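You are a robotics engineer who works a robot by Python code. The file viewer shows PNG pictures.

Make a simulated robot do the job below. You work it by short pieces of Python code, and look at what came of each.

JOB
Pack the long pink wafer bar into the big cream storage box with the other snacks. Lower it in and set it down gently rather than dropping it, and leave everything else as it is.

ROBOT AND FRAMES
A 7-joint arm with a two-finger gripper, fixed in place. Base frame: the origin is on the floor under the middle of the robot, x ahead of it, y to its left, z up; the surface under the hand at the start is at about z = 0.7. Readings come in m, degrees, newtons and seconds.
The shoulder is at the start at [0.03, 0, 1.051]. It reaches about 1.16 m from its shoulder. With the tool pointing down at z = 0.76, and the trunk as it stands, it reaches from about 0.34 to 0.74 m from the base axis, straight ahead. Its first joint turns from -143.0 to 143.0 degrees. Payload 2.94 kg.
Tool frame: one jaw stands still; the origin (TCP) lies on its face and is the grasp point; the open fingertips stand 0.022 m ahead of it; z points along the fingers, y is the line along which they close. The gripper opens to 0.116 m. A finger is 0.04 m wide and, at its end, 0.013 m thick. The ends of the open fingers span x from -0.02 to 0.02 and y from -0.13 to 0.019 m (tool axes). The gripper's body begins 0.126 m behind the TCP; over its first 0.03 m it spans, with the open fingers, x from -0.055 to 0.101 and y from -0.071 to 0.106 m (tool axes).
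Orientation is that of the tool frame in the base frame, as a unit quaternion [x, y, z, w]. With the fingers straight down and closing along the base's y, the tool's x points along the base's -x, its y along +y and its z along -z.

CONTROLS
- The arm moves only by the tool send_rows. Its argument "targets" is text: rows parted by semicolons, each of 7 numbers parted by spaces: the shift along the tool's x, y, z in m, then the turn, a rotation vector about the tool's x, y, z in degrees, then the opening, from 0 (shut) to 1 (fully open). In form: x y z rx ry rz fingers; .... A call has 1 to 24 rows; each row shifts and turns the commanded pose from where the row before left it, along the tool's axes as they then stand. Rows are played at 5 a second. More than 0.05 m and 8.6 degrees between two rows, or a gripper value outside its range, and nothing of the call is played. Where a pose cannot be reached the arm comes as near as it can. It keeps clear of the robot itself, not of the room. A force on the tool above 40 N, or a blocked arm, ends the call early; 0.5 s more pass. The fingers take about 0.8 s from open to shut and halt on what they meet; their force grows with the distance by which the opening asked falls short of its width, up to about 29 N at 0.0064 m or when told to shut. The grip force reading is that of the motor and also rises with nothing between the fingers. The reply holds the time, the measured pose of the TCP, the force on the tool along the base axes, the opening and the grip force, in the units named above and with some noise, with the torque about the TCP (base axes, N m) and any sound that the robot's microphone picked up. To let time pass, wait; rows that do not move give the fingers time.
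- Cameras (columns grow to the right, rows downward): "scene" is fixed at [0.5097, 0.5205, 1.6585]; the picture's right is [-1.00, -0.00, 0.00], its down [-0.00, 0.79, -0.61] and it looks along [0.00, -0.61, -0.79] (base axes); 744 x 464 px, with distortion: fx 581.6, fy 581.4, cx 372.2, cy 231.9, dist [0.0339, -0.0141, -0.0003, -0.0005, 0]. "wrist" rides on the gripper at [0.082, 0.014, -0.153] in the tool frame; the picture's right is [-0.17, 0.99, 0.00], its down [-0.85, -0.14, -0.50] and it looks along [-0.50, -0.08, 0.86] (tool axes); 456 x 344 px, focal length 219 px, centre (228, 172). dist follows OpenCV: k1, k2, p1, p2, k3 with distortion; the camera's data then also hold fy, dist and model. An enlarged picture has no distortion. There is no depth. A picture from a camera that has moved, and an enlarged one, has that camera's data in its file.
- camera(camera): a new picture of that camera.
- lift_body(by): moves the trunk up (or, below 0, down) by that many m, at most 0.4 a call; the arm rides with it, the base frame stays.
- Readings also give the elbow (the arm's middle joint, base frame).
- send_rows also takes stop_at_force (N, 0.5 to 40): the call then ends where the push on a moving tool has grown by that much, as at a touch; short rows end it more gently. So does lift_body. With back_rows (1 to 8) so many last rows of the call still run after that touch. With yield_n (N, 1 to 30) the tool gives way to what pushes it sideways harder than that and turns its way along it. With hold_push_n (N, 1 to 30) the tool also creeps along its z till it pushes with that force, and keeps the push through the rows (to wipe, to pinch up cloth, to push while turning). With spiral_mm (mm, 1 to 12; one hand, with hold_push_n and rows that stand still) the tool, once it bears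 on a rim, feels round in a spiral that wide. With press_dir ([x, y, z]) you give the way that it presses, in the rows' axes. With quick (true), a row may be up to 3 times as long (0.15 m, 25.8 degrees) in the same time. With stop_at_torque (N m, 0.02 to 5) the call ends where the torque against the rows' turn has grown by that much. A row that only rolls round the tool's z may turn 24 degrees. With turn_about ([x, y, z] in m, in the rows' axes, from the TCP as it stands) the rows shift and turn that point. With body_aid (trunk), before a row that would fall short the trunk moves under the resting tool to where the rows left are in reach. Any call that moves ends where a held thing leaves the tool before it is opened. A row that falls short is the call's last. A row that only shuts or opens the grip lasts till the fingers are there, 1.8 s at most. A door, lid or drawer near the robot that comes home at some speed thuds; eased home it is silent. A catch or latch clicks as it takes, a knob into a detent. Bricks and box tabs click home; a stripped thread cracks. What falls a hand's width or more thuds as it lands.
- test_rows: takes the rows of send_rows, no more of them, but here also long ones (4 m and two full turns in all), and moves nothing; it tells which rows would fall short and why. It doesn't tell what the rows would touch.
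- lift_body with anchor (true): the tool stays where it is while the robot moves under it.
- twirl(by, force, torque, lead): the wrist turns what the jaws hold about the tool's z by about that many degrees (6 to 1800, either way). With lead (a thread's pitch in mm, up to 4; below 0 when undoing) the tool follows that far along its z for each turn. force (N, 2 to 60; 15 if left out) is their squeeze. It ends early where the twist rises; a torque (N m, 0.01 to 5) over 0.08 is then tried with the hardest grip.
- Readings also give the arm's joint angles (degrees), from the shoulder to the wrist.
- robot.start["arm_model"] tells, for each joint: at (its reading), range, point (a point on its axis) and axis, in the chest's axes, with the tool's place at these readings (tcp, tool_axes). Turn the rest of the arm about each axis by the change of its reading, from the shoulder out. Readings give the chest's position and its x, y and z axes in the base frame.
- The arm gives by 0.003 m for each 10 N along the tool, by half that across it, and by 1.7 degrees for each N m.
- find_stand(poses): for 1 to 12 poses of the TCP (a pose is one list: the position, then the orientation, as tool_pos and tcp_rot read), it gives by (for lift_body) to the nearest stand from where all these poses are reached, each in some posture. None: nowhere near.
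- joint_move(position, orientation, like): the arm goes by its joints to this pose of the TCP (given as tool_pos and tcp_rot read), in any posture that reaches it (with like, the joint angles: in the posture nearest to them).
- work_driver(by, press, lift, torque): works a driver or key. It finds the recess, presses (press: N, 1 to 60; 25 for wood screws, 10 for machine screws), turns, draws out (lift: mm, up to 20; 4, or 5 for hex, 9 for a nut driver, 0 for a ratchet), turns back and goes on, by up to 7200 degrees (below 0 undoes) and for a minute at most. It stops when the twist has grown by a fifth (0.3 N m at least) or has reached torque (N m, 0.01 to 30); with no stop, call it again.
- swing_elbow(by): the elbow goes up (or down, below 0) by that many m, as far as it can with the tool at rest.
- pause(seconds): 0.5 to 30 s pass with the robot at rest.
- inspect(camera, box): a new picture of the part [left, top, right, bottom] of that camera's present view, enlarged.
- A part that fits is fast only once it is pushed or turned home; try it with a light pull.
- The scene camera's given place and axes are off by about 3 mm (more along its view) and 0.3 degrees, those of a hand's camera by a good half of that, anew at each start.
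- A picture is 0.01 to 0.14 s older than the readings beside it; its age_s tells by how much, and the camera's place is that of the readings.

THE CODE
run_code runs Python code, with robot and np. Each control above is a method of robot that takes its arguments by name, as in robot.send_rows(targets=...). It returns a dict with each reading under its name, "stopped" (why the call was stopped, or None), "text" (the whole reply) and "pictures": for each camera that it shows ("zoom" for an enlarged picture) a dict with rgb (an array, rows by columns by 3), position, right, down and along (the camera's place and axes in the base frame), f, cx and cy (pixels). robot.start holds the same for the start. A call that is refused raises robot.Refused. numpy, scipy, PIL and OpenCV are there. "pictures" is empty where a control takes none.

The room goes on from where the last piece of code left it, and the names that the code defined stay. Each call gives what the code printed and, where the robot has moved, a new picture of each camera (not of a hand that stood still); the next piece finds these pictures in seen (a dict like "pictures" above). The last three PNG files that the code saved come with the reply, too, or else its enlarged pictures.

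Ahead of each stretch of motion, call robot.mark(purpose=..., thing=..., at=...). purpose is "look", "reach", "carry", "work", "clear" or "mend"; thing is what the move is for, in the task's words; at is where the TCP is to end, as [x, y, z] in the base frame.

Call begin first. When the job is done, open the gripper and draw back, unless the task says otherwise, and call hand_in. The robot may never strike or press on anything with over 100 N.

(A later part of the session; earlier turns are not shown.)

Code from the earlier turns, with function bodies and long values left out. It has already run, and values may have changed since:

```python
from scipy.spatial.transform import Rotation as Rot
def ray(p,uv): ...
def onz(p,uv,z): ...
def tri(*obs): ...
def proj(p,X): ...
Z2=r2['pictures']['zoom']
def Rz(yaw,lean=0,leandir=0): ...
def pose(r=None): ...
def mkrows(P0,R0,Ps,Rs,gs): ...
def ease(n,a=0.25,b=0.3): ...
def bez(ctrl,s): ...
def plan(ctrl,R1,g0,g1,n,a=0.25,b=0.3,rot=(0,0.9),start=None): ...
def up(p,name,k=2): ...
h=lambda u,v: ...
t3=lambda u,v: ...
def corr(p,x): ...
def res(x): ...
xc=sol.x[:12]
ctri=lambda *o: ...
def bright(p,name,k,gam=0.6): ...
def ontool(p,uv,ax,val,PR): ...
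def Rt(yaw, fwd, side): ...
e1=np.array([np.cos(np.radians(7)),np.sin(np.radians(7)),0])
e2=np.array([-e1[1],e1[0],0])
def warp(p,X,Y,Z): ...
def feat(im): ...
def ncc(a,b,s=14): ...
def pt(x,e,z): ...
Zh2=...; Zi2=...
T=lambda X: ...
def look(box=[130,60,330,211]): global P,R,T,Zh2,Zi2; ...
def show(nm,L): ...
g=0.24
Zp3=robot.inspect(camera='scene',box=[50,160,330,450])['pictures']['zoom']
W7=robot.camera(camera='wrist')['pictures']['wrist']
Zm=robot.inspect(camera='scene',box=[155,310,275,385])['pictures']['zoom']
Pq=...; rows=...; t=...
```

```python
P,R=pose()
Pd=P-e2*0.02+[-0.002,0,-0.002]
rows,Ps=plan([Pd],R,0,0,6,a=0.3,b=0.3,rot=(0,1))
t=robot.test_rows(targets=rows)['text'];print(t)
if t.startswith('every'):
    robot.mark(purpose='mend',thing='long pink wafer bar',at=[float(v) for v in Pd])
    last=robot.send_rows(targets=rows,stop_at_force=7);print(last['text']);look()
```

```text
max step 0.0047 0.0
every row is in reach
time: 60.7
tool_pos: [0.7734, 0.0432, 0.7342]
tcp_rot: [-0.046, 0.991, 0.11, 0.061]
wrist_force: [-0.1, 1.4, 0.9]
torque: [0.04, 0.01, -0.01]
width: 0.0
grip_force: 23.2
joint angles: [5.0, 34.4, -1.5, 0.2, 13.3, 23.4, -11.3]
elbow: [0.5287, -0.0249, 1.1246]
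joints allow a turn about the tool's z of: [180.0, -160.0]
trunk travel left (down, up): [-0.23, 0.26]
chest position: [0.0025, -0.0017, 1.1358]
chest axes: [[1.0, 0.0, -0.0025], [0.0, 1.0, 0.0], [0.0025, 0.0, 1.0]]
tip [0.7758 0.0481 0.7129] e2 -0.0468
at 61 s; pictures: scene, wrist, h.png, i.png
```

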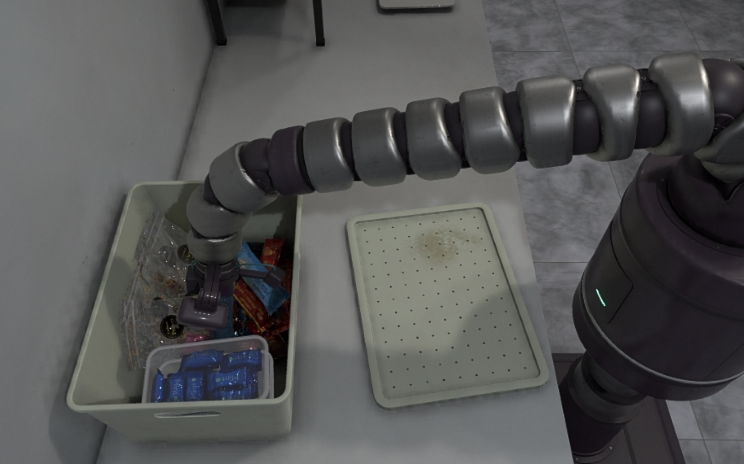

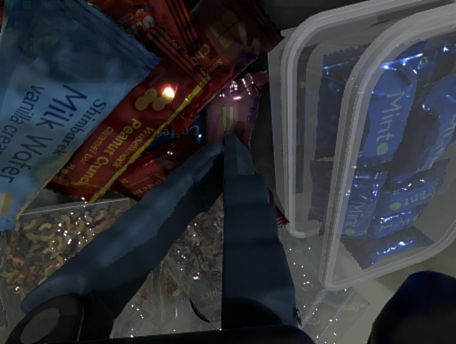

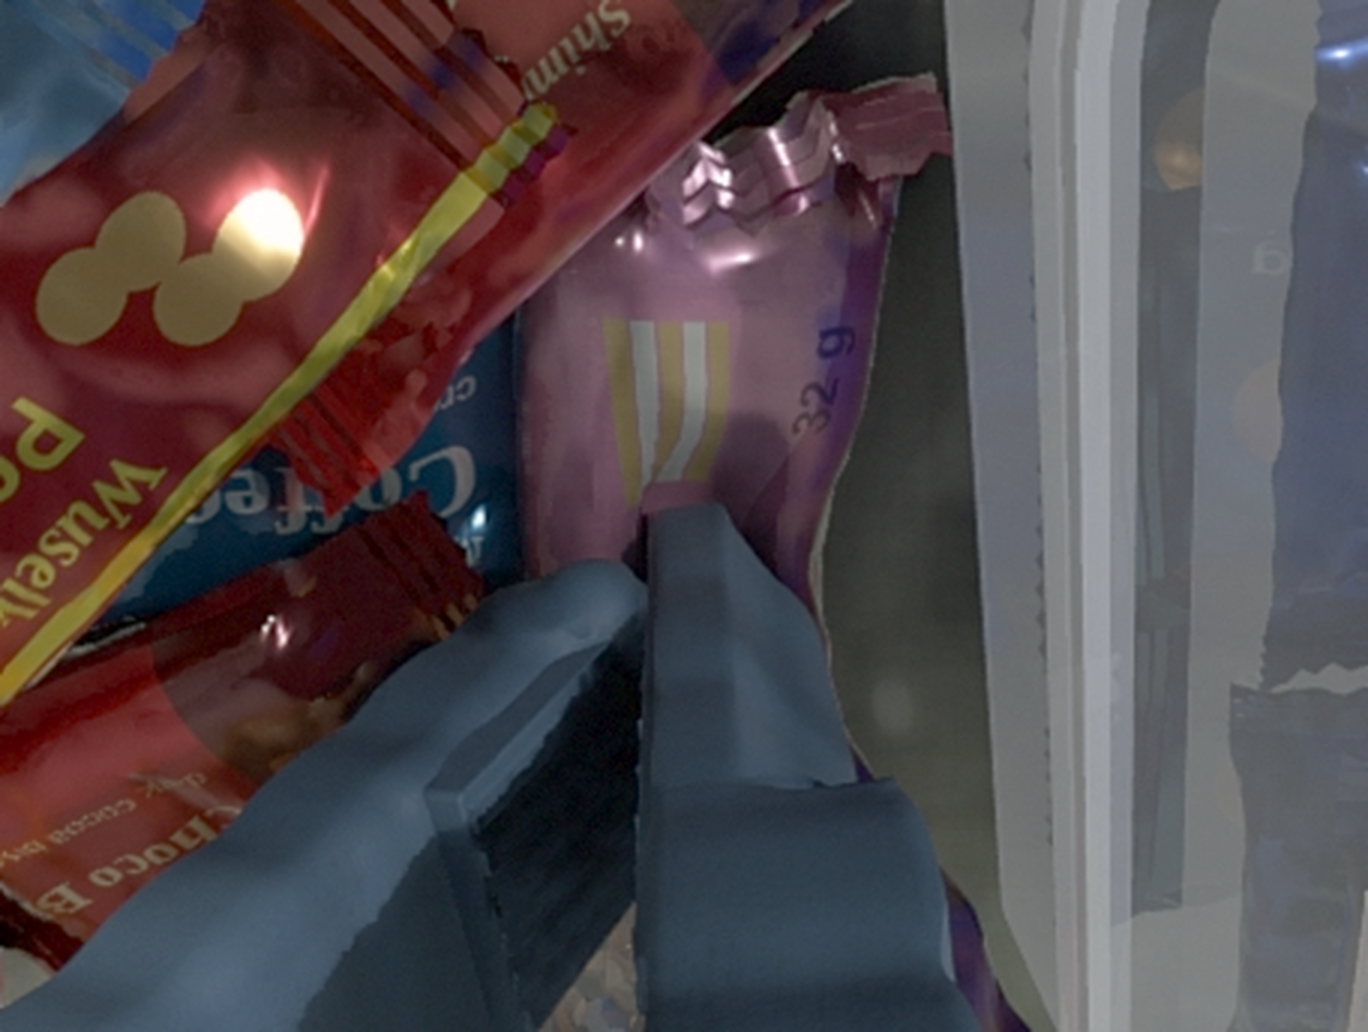

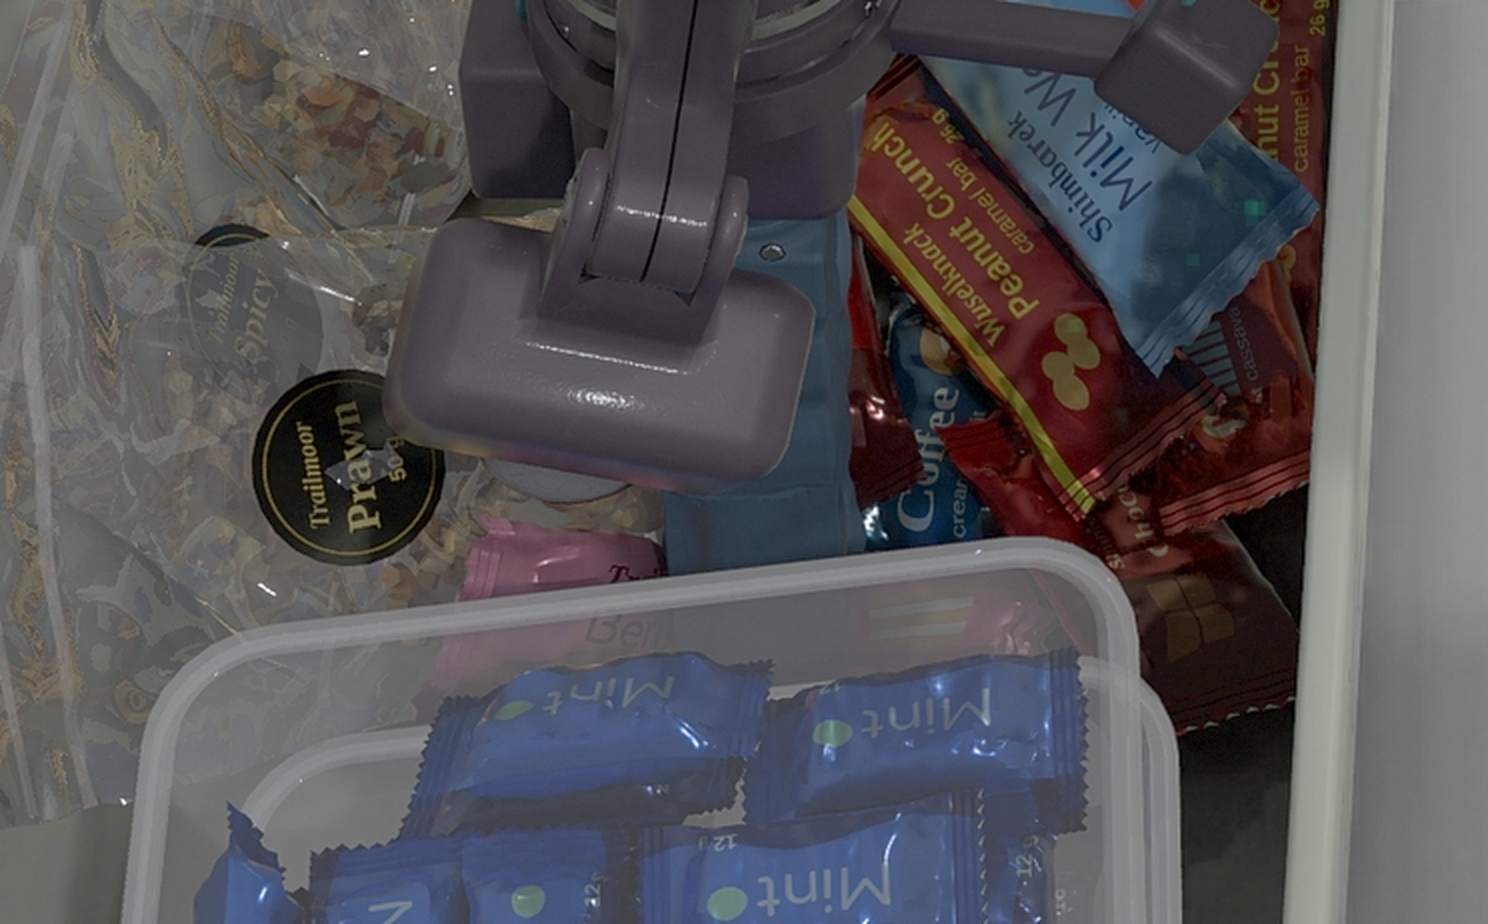

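```python
P,R=pose()
Pd=P+[0,0,0.032]+e2*0.002
rows,Ps=plan([Pd],R,0,0,6,a=0.4,b=0.3,rot=(0,1))
robot.mark(purpose='mend',thing='long pink wafer bar',at=[float(v) for v in Pd])
last=robot.send_rows(targets=rows);print(last['text']);look()
```

```text
max step 0.0081 0.0
time: 61.8
tool_pos: [0.7743, 0.0446, 0.7494]
tcp_rot: [-0.046, 0.991, 0.109, 0.062]
wrist_force: [0.9, -0.3, -0.2]
torque: [0.02, 0.02, 0.01]
width: 0.0
grip_force: 22.7
joint angles: [5.2, 33.3, -1.8, 1.4, 13.4, 22.9, -11.4]
elbow: [0.5291, -0.0298, 1.1428]
joints allow a turn about the tool's z of: [180.0, -160.0]
trunk travel left (down, up): [-0.231, 0.259]
chest position: [0.0025, -0.0018, 1.1358]
chest axes: [[1.0, -0.0001, -0.0025], [0.0001, 1.0, 0.0001], [0.0025, -0.0001, 1.0]]
stopped in row 4: the held thing left the tool; the commanded pose is now the measured one
tip [0.7768 0.0495 0.7281] e2 -0.0456
at 62 s; pictures: scene, wrist, h.png, i.png
```

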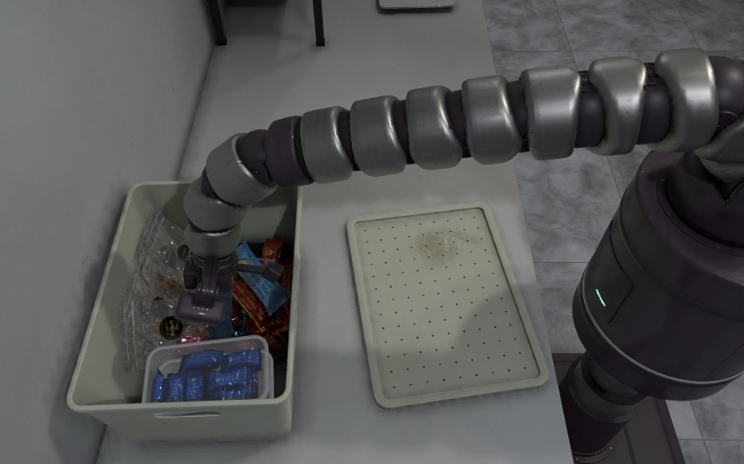

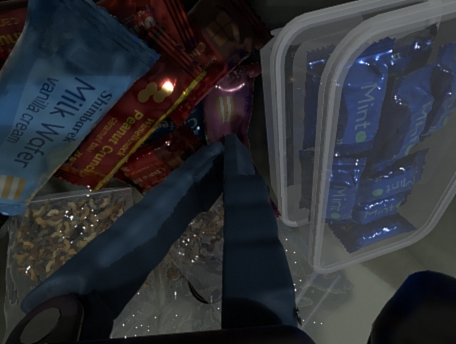

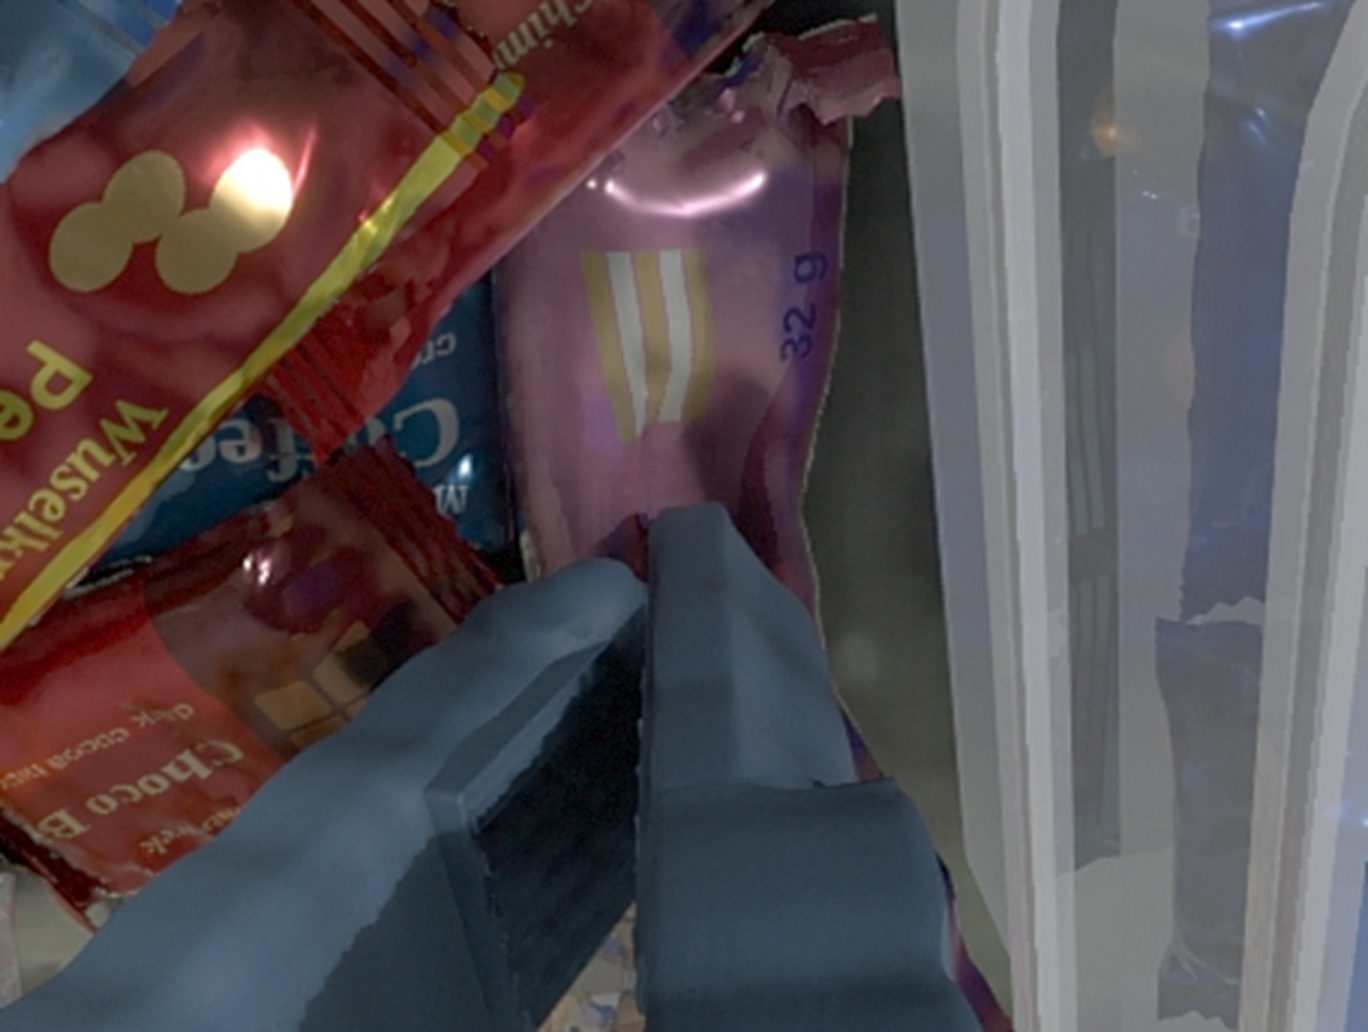

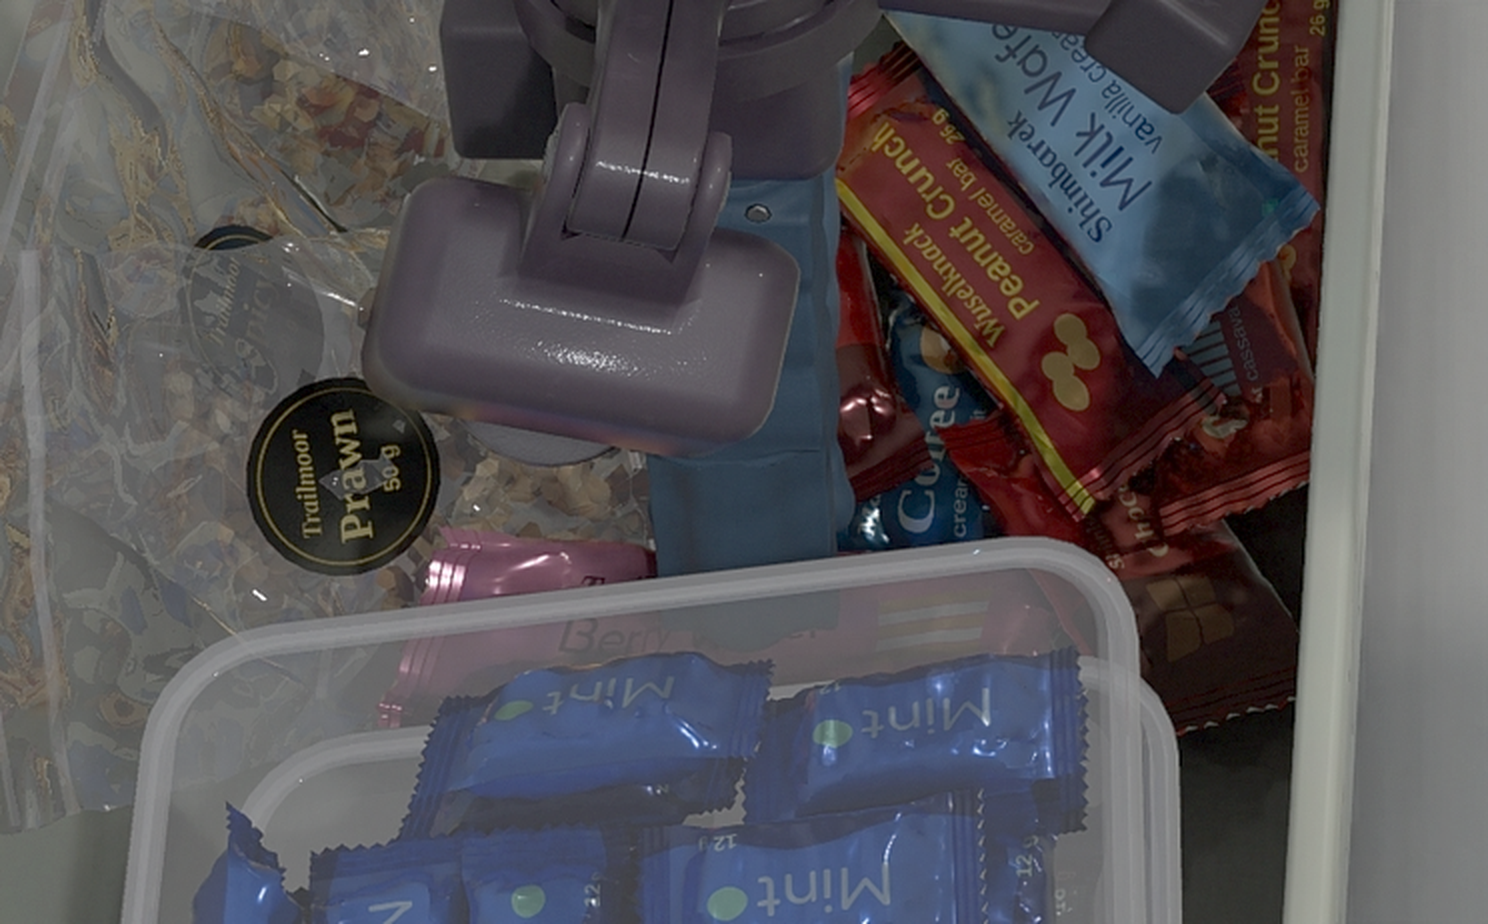

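```python
for nm,obs in dict(logo1=[(Zh2,t3(622,445)),(Zi2,h(876,601))],logo2=[(Zh2,t3(581,252)),(Zi2,h(988,590))],logo3=[(Zh2,t3(703,250)),(Zi2,h(984,642))]).items():
    X,e=ctri(*obs);print(nm,X,e,T(X),round(X@e2,4))
Zc2=corr(Zh2,xc)
show('+y edge',[((845,250),0.712),((820,420),0.712),((803,510),0.712),((820,610),0.712),((845,710),0.714),((885,775),0.72),((945,870),0.735)])
show('-y edge',[((500,330),0.716),((520,500),0.714),((540,570),0.714)])
show('rim',[((975,300),0.75),((1000,650),0.75)])
show('wall bottom',[((922,300),0.704),((950,650),0.704)])
show('choco edge',[((400,452),0.724),((500,580),0.724)])
Zl=robot.inspect(camera='wrist',box=[90,130,330,311])['pictures']['zoom'];bright(Zl,'h.png',3,0.5)
```

```text
logo1 [0.7496 0.047  0.7201] [0.0006, 0.0006] [ 0.0281 -0.0012  0.0261] -0.0447
logo2 [0.7257 0.0442 0.7202] [0.0009, 0.0009] [ 0.0519 -0.0014  0.0227] -0.0446
logo3 [0.7252 0.0578 0.7234] [0.0002, 0.0002] [0.0509 0.0125 0.0226] -0.031
+y edge
   [0.7315 0.0786 0.712 ] e2 -0.0111 [0.0446 0.0297 0.0389]
   [0.7535 0.0753 0.712 ] e2 -0.0171 [0.0231 0.0242 0.0407]
   [0.7663 0.0728 0.712 ] e2 -0.0211 [0.0106 0.0204 0.0416]
   [0.7828 0.0753 0.712 ] e2 -0.0207 [-0.0058  0.021   0.044 ]
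   [0.7997 0.0785 0.714 ] e2 -0.0195 [-0.0231  0.0229  0.0447]
   [0.8087 0.0829 0.72  ] e2 -0.0163 [-0.0331  0.0275  0.0409]
   [0.8163 0.087  0.735 ] e2 -0.0131 [-0.0429  0.0338  0.0281]
-y edge
   [0.7339 0.0344 0.716 ] e2 -0.0553 [ 0.0452 -0.0128  0.0255]
   [0.7571 0.0342 0.714 ] e2 -0.0583 [ 0.0225 -0.0157  0.03  ]
   [0.7677 0.0356 0.714 ] e2 -0.0582 [ 0.012  -0.0155  0.0315]
rim
   [0.7254 0.0797 0.75  ] e2 -0.0093 [0.0455 0.0394 0.0017]
   [0.7688 0.0857 0.75  ] e2 -0.0087 [0.0022 0.0406 0.0079]
wall bottom
   [0.7424 0.0922 0.704 ] e2 0.001 [0.0339 0.04   0.0509]
   [0.7993 0.0992 0.704 ] e2 0.001 [-0.0229  0.0409  0.0589]
choco edge
   [0.7437 0.0201 0.724 ] e2 -0.0707 [ 0.0355 -0.0259  0.0157]
   [0.7626 0.0295 0.724 ] e2 -0.0637 [ 0.0161 -0.0188  0.0199]
at 62 s; pictures: h.png
```

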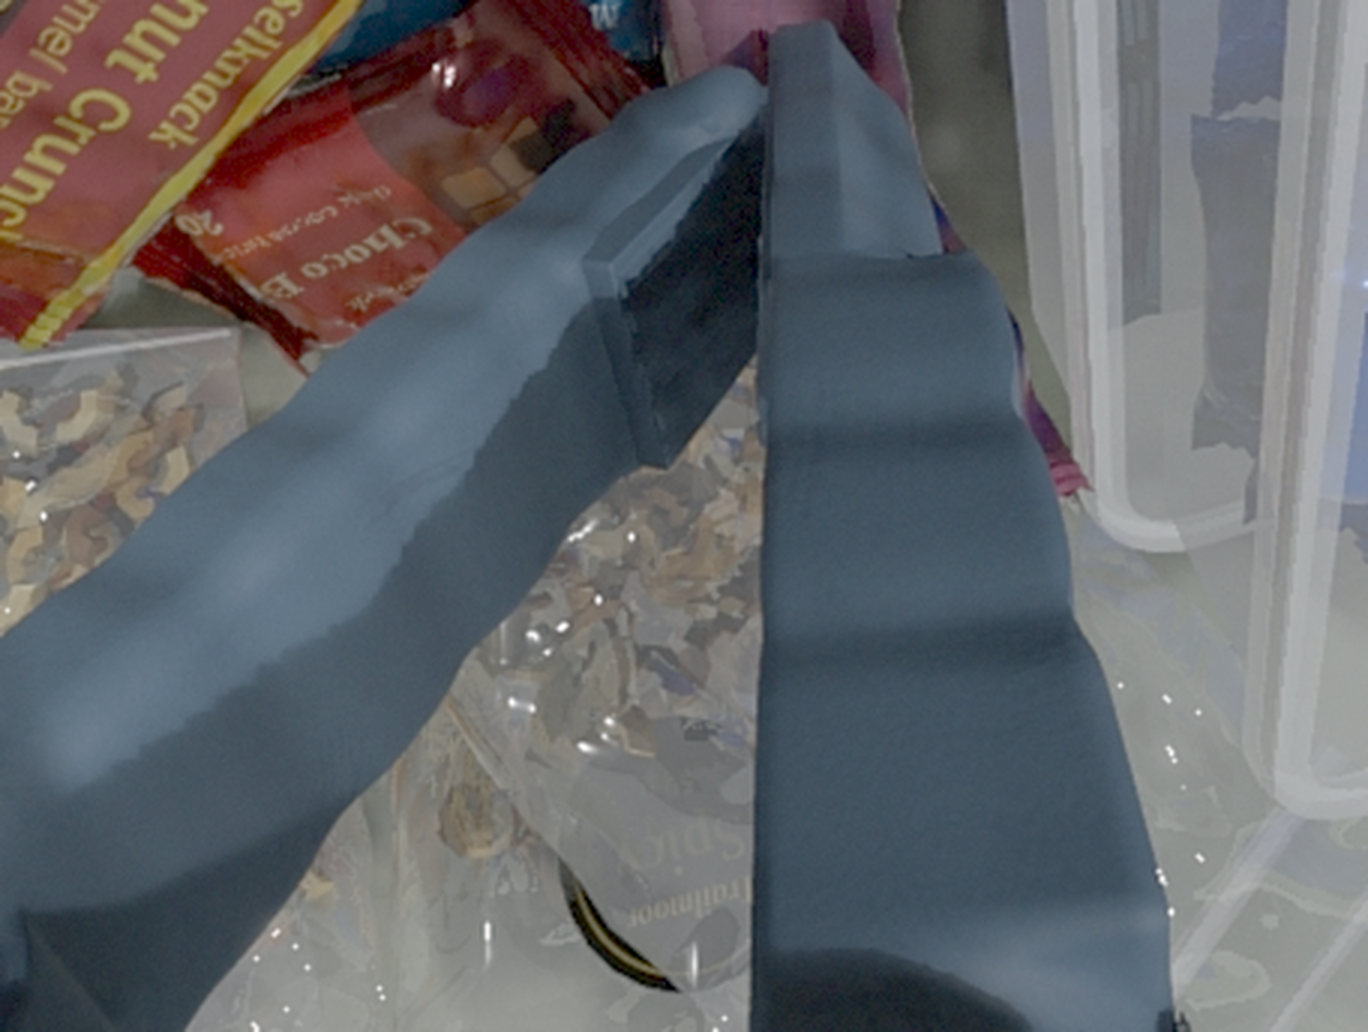

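```python
P,R=pose()
Rq=Rt(7,8,14);zq=Rq.apply([0,0,1])
Pu=pt(0.774,-0.029,0.746)-0.022*zq
g=0.33
rows,Ps=plan([P+[0,0,0.016],Pu],Rq,0,g,6,a=0.3,b=0.3,rot=(0.2,1))
print(robot.test_rows(targets=rows+'; 0 0 0.04 0 0 0 0.3; 0 -0.012 0.003 0 0 0 0.3')['text'])
robot.mark(purpose='mend',thing='long pink wafer bar',at=[float(v) for v in Pu])
last=robot.send_rows(targets=rows);print(last['text']);look([130,70,310,206])
```

```text
max step 0.0063 0.6
every row is in reach
time: 64.1
tool_pos: [0.7707, 0.0598, 0.7659]
tcp_rot: [-0.05, 0.989, 0.124, 0.061]
wrist_force: [-0.3, -0.5, 0.8]
torque: [0.01, -0.02, 0.02]
width: 0.0378
grip_force: 0.1
joint angles: [5.9, 32.1, -2.5, 2.6, 15.3, 22.5, -11.9]
elbow: [0.5331, -0.0249, 1.1631]
joints allow a turn about the tool's z of: [190.0, -170.0]
trunk travel left (down, up): [-0.231, 0.259]
chest position: [0.0026, -0.0018, 1.1358]
chest axes: [[1.0, 0.0, -0.0027], [0.0, 1.0, 0.0001], [0.0027, -0.0001, 1.0]]
tip [0.7731 0.0653 0.7447] e2 -0.0294
at 64 s; pictures: scene, wrist, h.png, i.png
```

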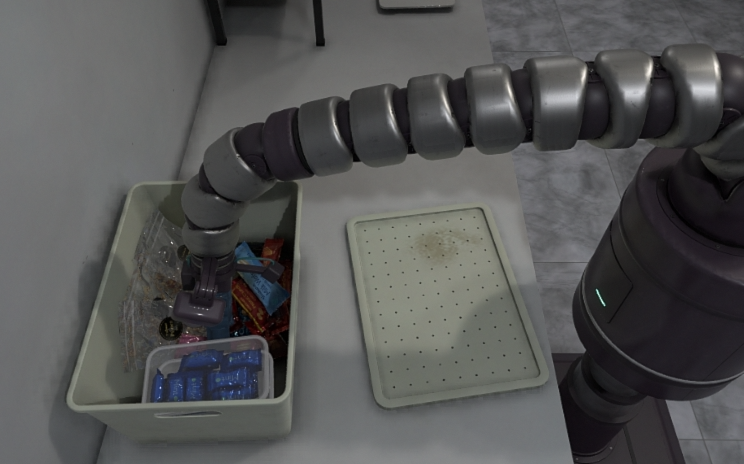

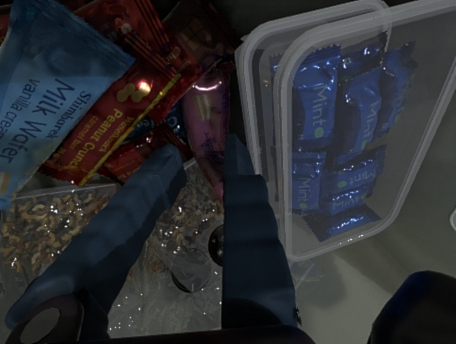

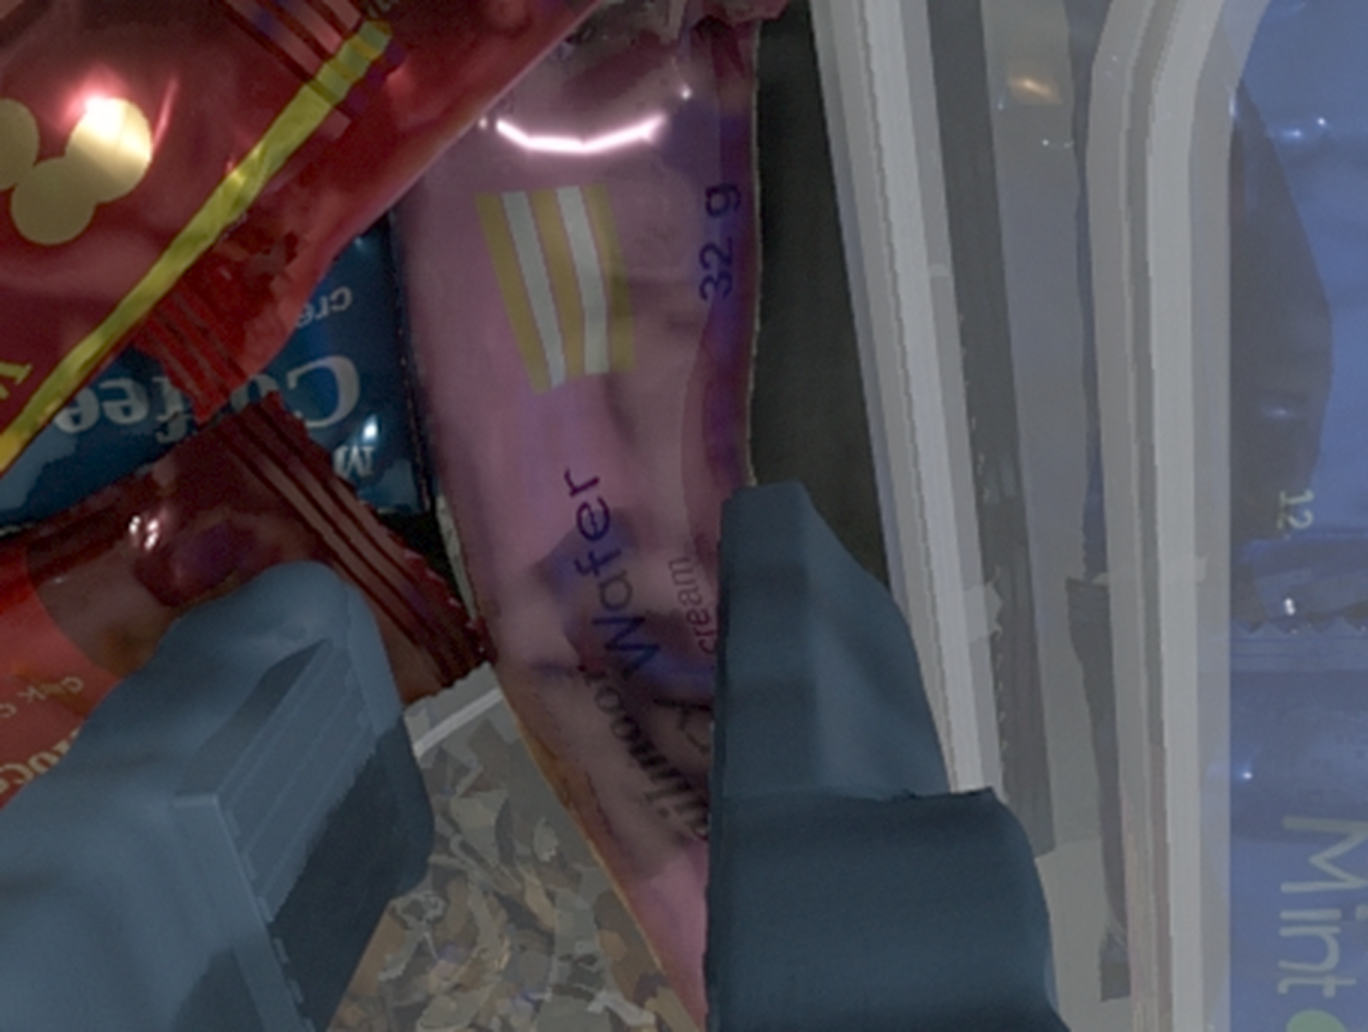

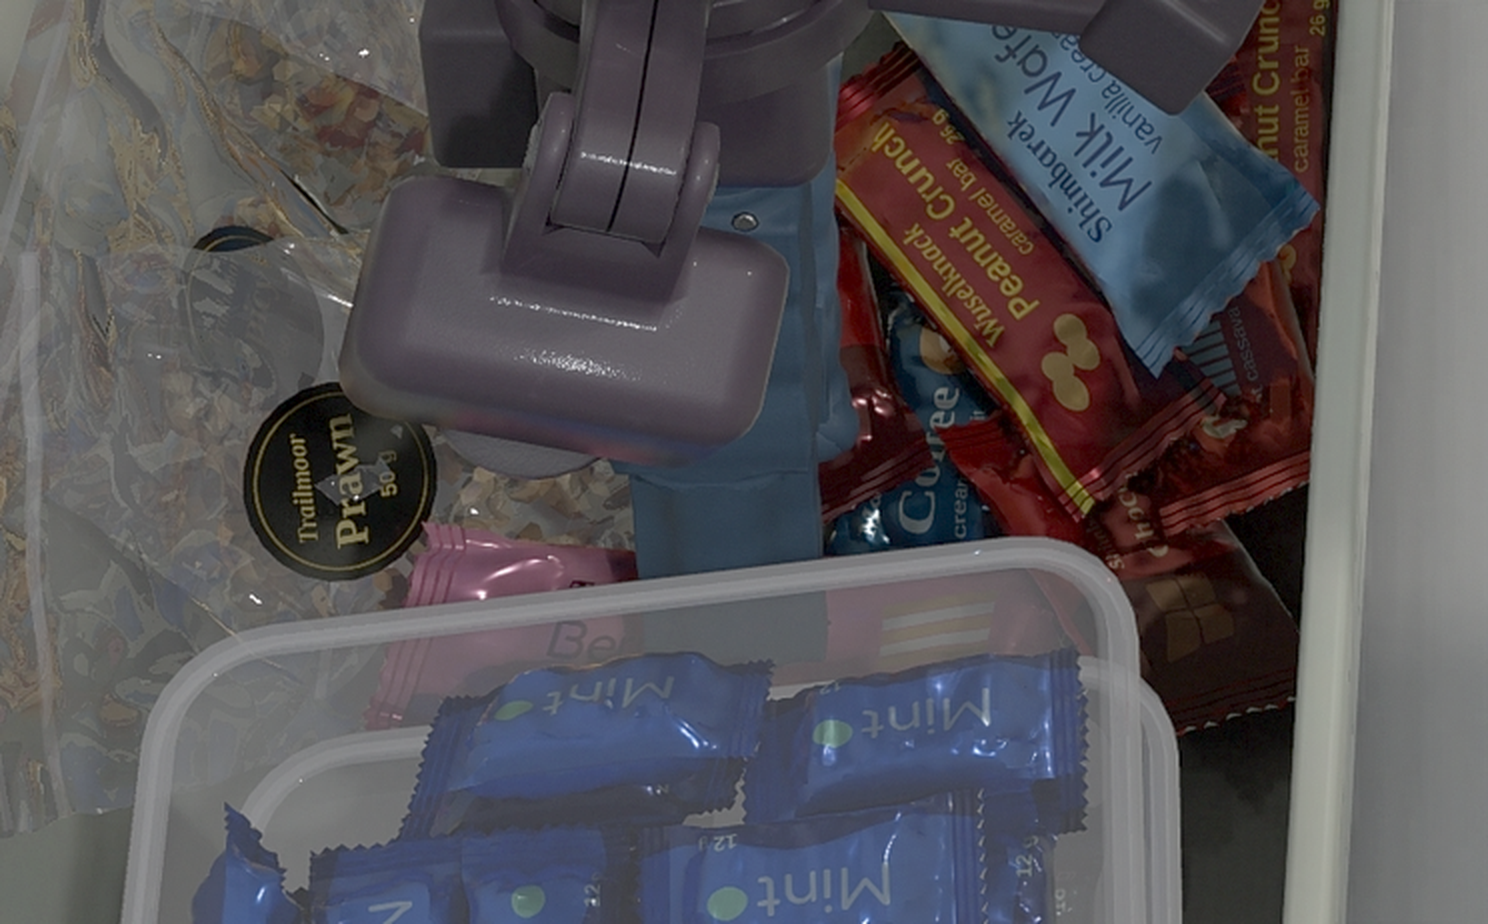

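```python
Zc2=corr(Zh2,xc)
show('+y edge',[((758,250),0.712),((752,470),0.712)])
show('-y edge',[((412,350),0.716),((442,490),0.714),((475,600),0.714),((500,680),0.716),((560,800),0.725)])
show('rim',[((868,300),0.75),((918,620),0.75)])
show('choco edge',[((265,388),0.724),((380,525),0.718),((485,635),0.712),((400,700),0.715)])
show('bag',[((490,665),0.706),((420,735),0.71)])
show('coffee',[((430,510),0.708)])
```

```text
+y edge
   [0.737  0.0786 0.712 ] e2 -0.0118 [0.0389 0.0091 0.0529]
   [0.7661 0.0764 0.712 ] e2 -0.0175 [0.0103 0.0037 0.0555]
-y edge
   [0.7417 0.0351 0.716 ] e2 -0.0555 [ 0.0374 -0.0324  0.0386]
   [0.761  0.0358 0.714 ] e2 -0.0572 [ 0.0185 -0.0344  0.0428]
   [0.7773 0.0376 0.714 ] e2 -0.0574 [ 0.0023 -0.0345  0.0451]
   [0.7889 0.0391 0.716 ] e2 -0.0574 [-0.0096 -0.034   0.0448]
   [0.804 0.044 0.725] e2 -0.0543 [-0.0261 -0.0288  0.039 ]
rim
   [0.7301 0.0802 0.75  ] e2 -0.0093 [0.0405 0.0205 0.016 ]
   [0.7695 0.0862 0.75  ] e2 -0.0082 [0.0011 0.0218 0.0218]
choco edge
   [0.7405 0.0182 0.724 ] e2 -0.0722 [ 0.0389 -0.0467  0.0266]
   [0.7624 0.0275 0.718 ] e2 -0.0656 [ 0.0173 -0.0416  0.0371]
   [0.784  0.0383 0.712 ] e2 -0.0576 [-0.0041 -0.0352  0.0479]
   [0.7899 0.0256 0.715 ] e2 -0.0709 [-0.0093 -0.0474  0.0424]
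bag
   [0.7925 0.0386 0.706 ] e2 -0.0583 [-0.0118 -0.0373  0.0546]
   [0.7993 0.0272 0.71  ] e2 -0.0704 [-0.0181 -0.0481  0.0487]
coffee
   [0.7664 0.0341 0.708 ] e2 -0.0596 [ 0.0141 -0.0381  0.0488]
at 64 s; pictures: none, as the robot has not moved
```

```python
P,R=pose()
Rq=Rt(7,7.5,14);zq=Rq.apply([0,0,1])
Pq=pt(0.774,-0.0185,0.711)-0.022*zq
Pm=pt(0.7735,-0.022,0.728)-0.022*zq
rows,Ps=plan([Pm,Pq],Rq,g,g,9,a=0.15,b=0.4,rot=(0,0.5))
t=robot.test_rows(targets=rows)['text'];print(t,'cam',(Pq+Rq.apply([0.107,0.028,-0.168])).round(3))
if t.startswith('every'):
    robot.mark(purpose='mend',thing='long pink wafer bar',at=[float(v) for v in Pq])
    last=robot.send_rows(targets=rows,stop_at_force=5);print(last['text']);look([130,70,310,206])
```

```text
max step 0.0054 0.16
every row is in reach cam [0.646 0.046 0.887]
time: 66.2
tool_pos: [0.7725, 0.0724, 0.7365]
tcp_rot: [-0.054, 0.989, 0.125, 0.059]
wrist_force: [0.0, -0.8, 3.5]
torque: [-0.11, 0.0, -0.04]
width: 0.0378
grip_force: 0.1
joint angles: [5.0, 34.7, -2.5, -0.2, 14.4, 23.7, -10.6]
elbow: [0.5278, -0.0185, 1.1196]
joints allow a turn about the tool's z of: [180.0, -160.0]
trunk travel left (down, up): [-0.231, 0.259]
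chest position: [0.0022, -0.0019, 1.1358]
chest axes: [[1.0, 0.0, -0.0023], [0.0, 1.0, 0.0001], [0.0023, -0.0001, 1.0]]
tip [0.7748 0.078  0.7153] e2 -0.017
at 68 s; pictures: scene, wrist, h.png, i.png
```

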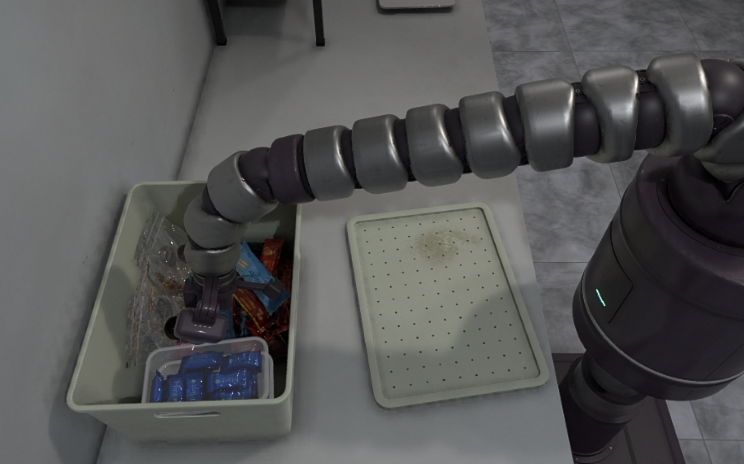

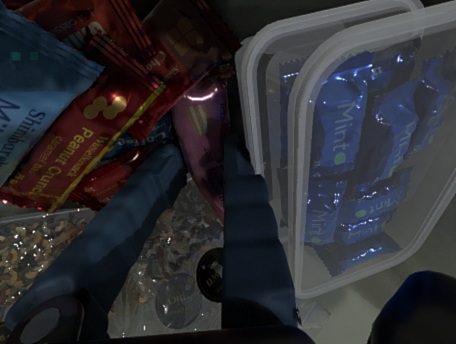

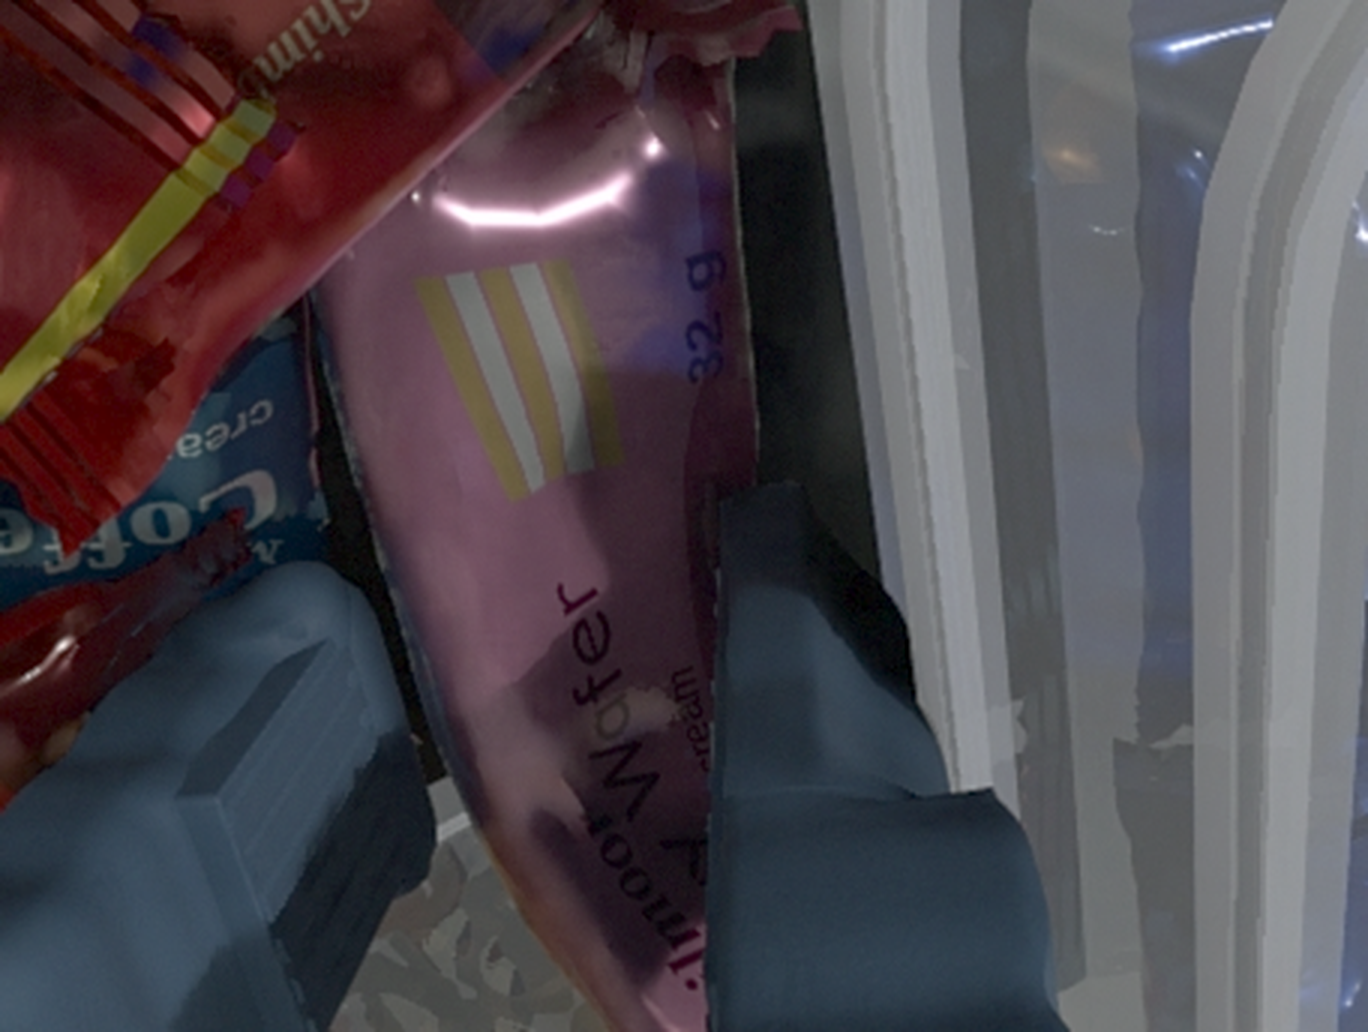

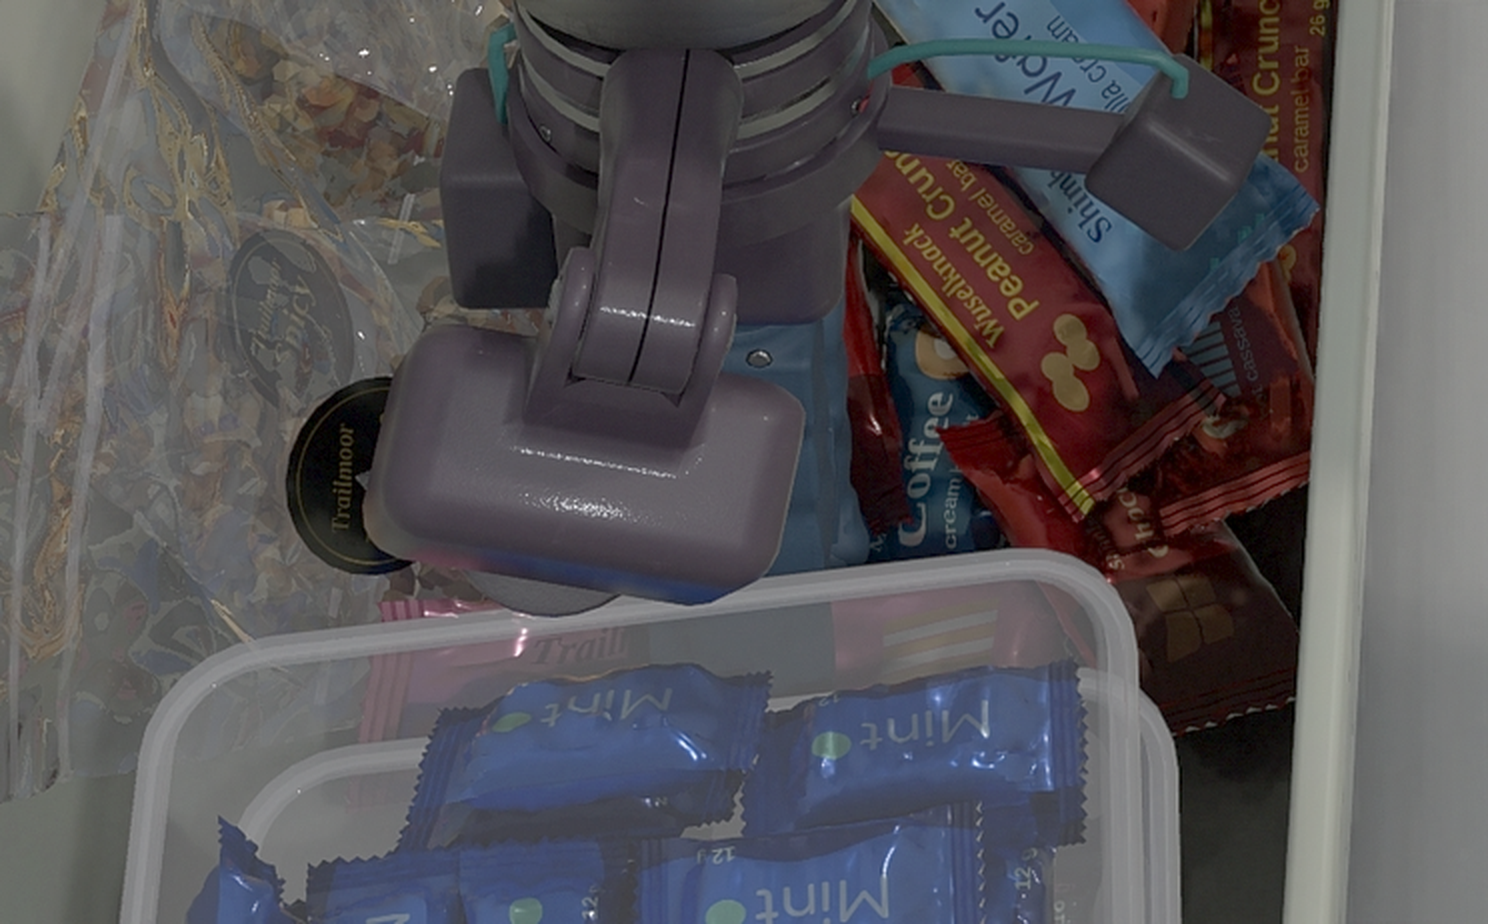

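```python
P,R=pose();tip=P+R.apply([0,0,0.022])
Ps=[];Rs=[];gs=[]
for dth,de,dz,w in [(1.5,0.001,0.0018,0.038),(3,0.003,0.0036,0.033),(4.5,0.006,0.005,0.027),(5.5,0.009,0.006,0.021),(6,0.011,0.0063,0.014),(6,0.011,0.0063,0.014)]:
    Q=Rot.from_rotvec(-np.radians(dth)*e1)*R
    Rs.append(Q);Ps.append(tip-e2*de-[0,0,dz]-Q.apply([0,0,0.022]));gs.append(w/0.116)
rows=mkrows(P,R,Ps,Rs,gs);g=gs[-1]
t=robot.test_rows(targets=rows)['text'];print(t)
if t.startswith('every'):
    robot.mark(purpose='mend',thing='long pink wafer bar',at=[float(v) for v in Ps[-1]])
    last=robot.send_rows(targets=rows);print(last['text']);look([130,70,310,206])
```

```text
every row is in reach
time: 72.4
tool_pos: [0.7739, 0.0638, 0.7304]
tcp_rot: [-0.058, 0.994, 0.076, 0.06]
wrist_force: [0.6, 1.8, 1.6]
torque: [0.02, 0.04, 0.01]
width: 0.0123
grip_force: 0.9
joint angles: [2.0, 34.5, -1.8, 0.2, 8.7, 23.0, -7.9]
elbow: [0.5292, 0.0005, 1.1214]
joints allow a turn about the tool's z of: [180.0, -170.0]
trunk travel left (down, up): [-0.231, 0.259]
chest position: [0.0024, -0.0016, 1.1358]
chest axes: [[1.0, 0.0001, -0.0024], [-0.0001, 1.0, -0.0001], [0.0024, 0.0001, 1.0]]
tip [0.7763 0.0673 0.7088] e2 -0.0278
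at 74 s; pictures: scene, wrist, h.png, i.png
```

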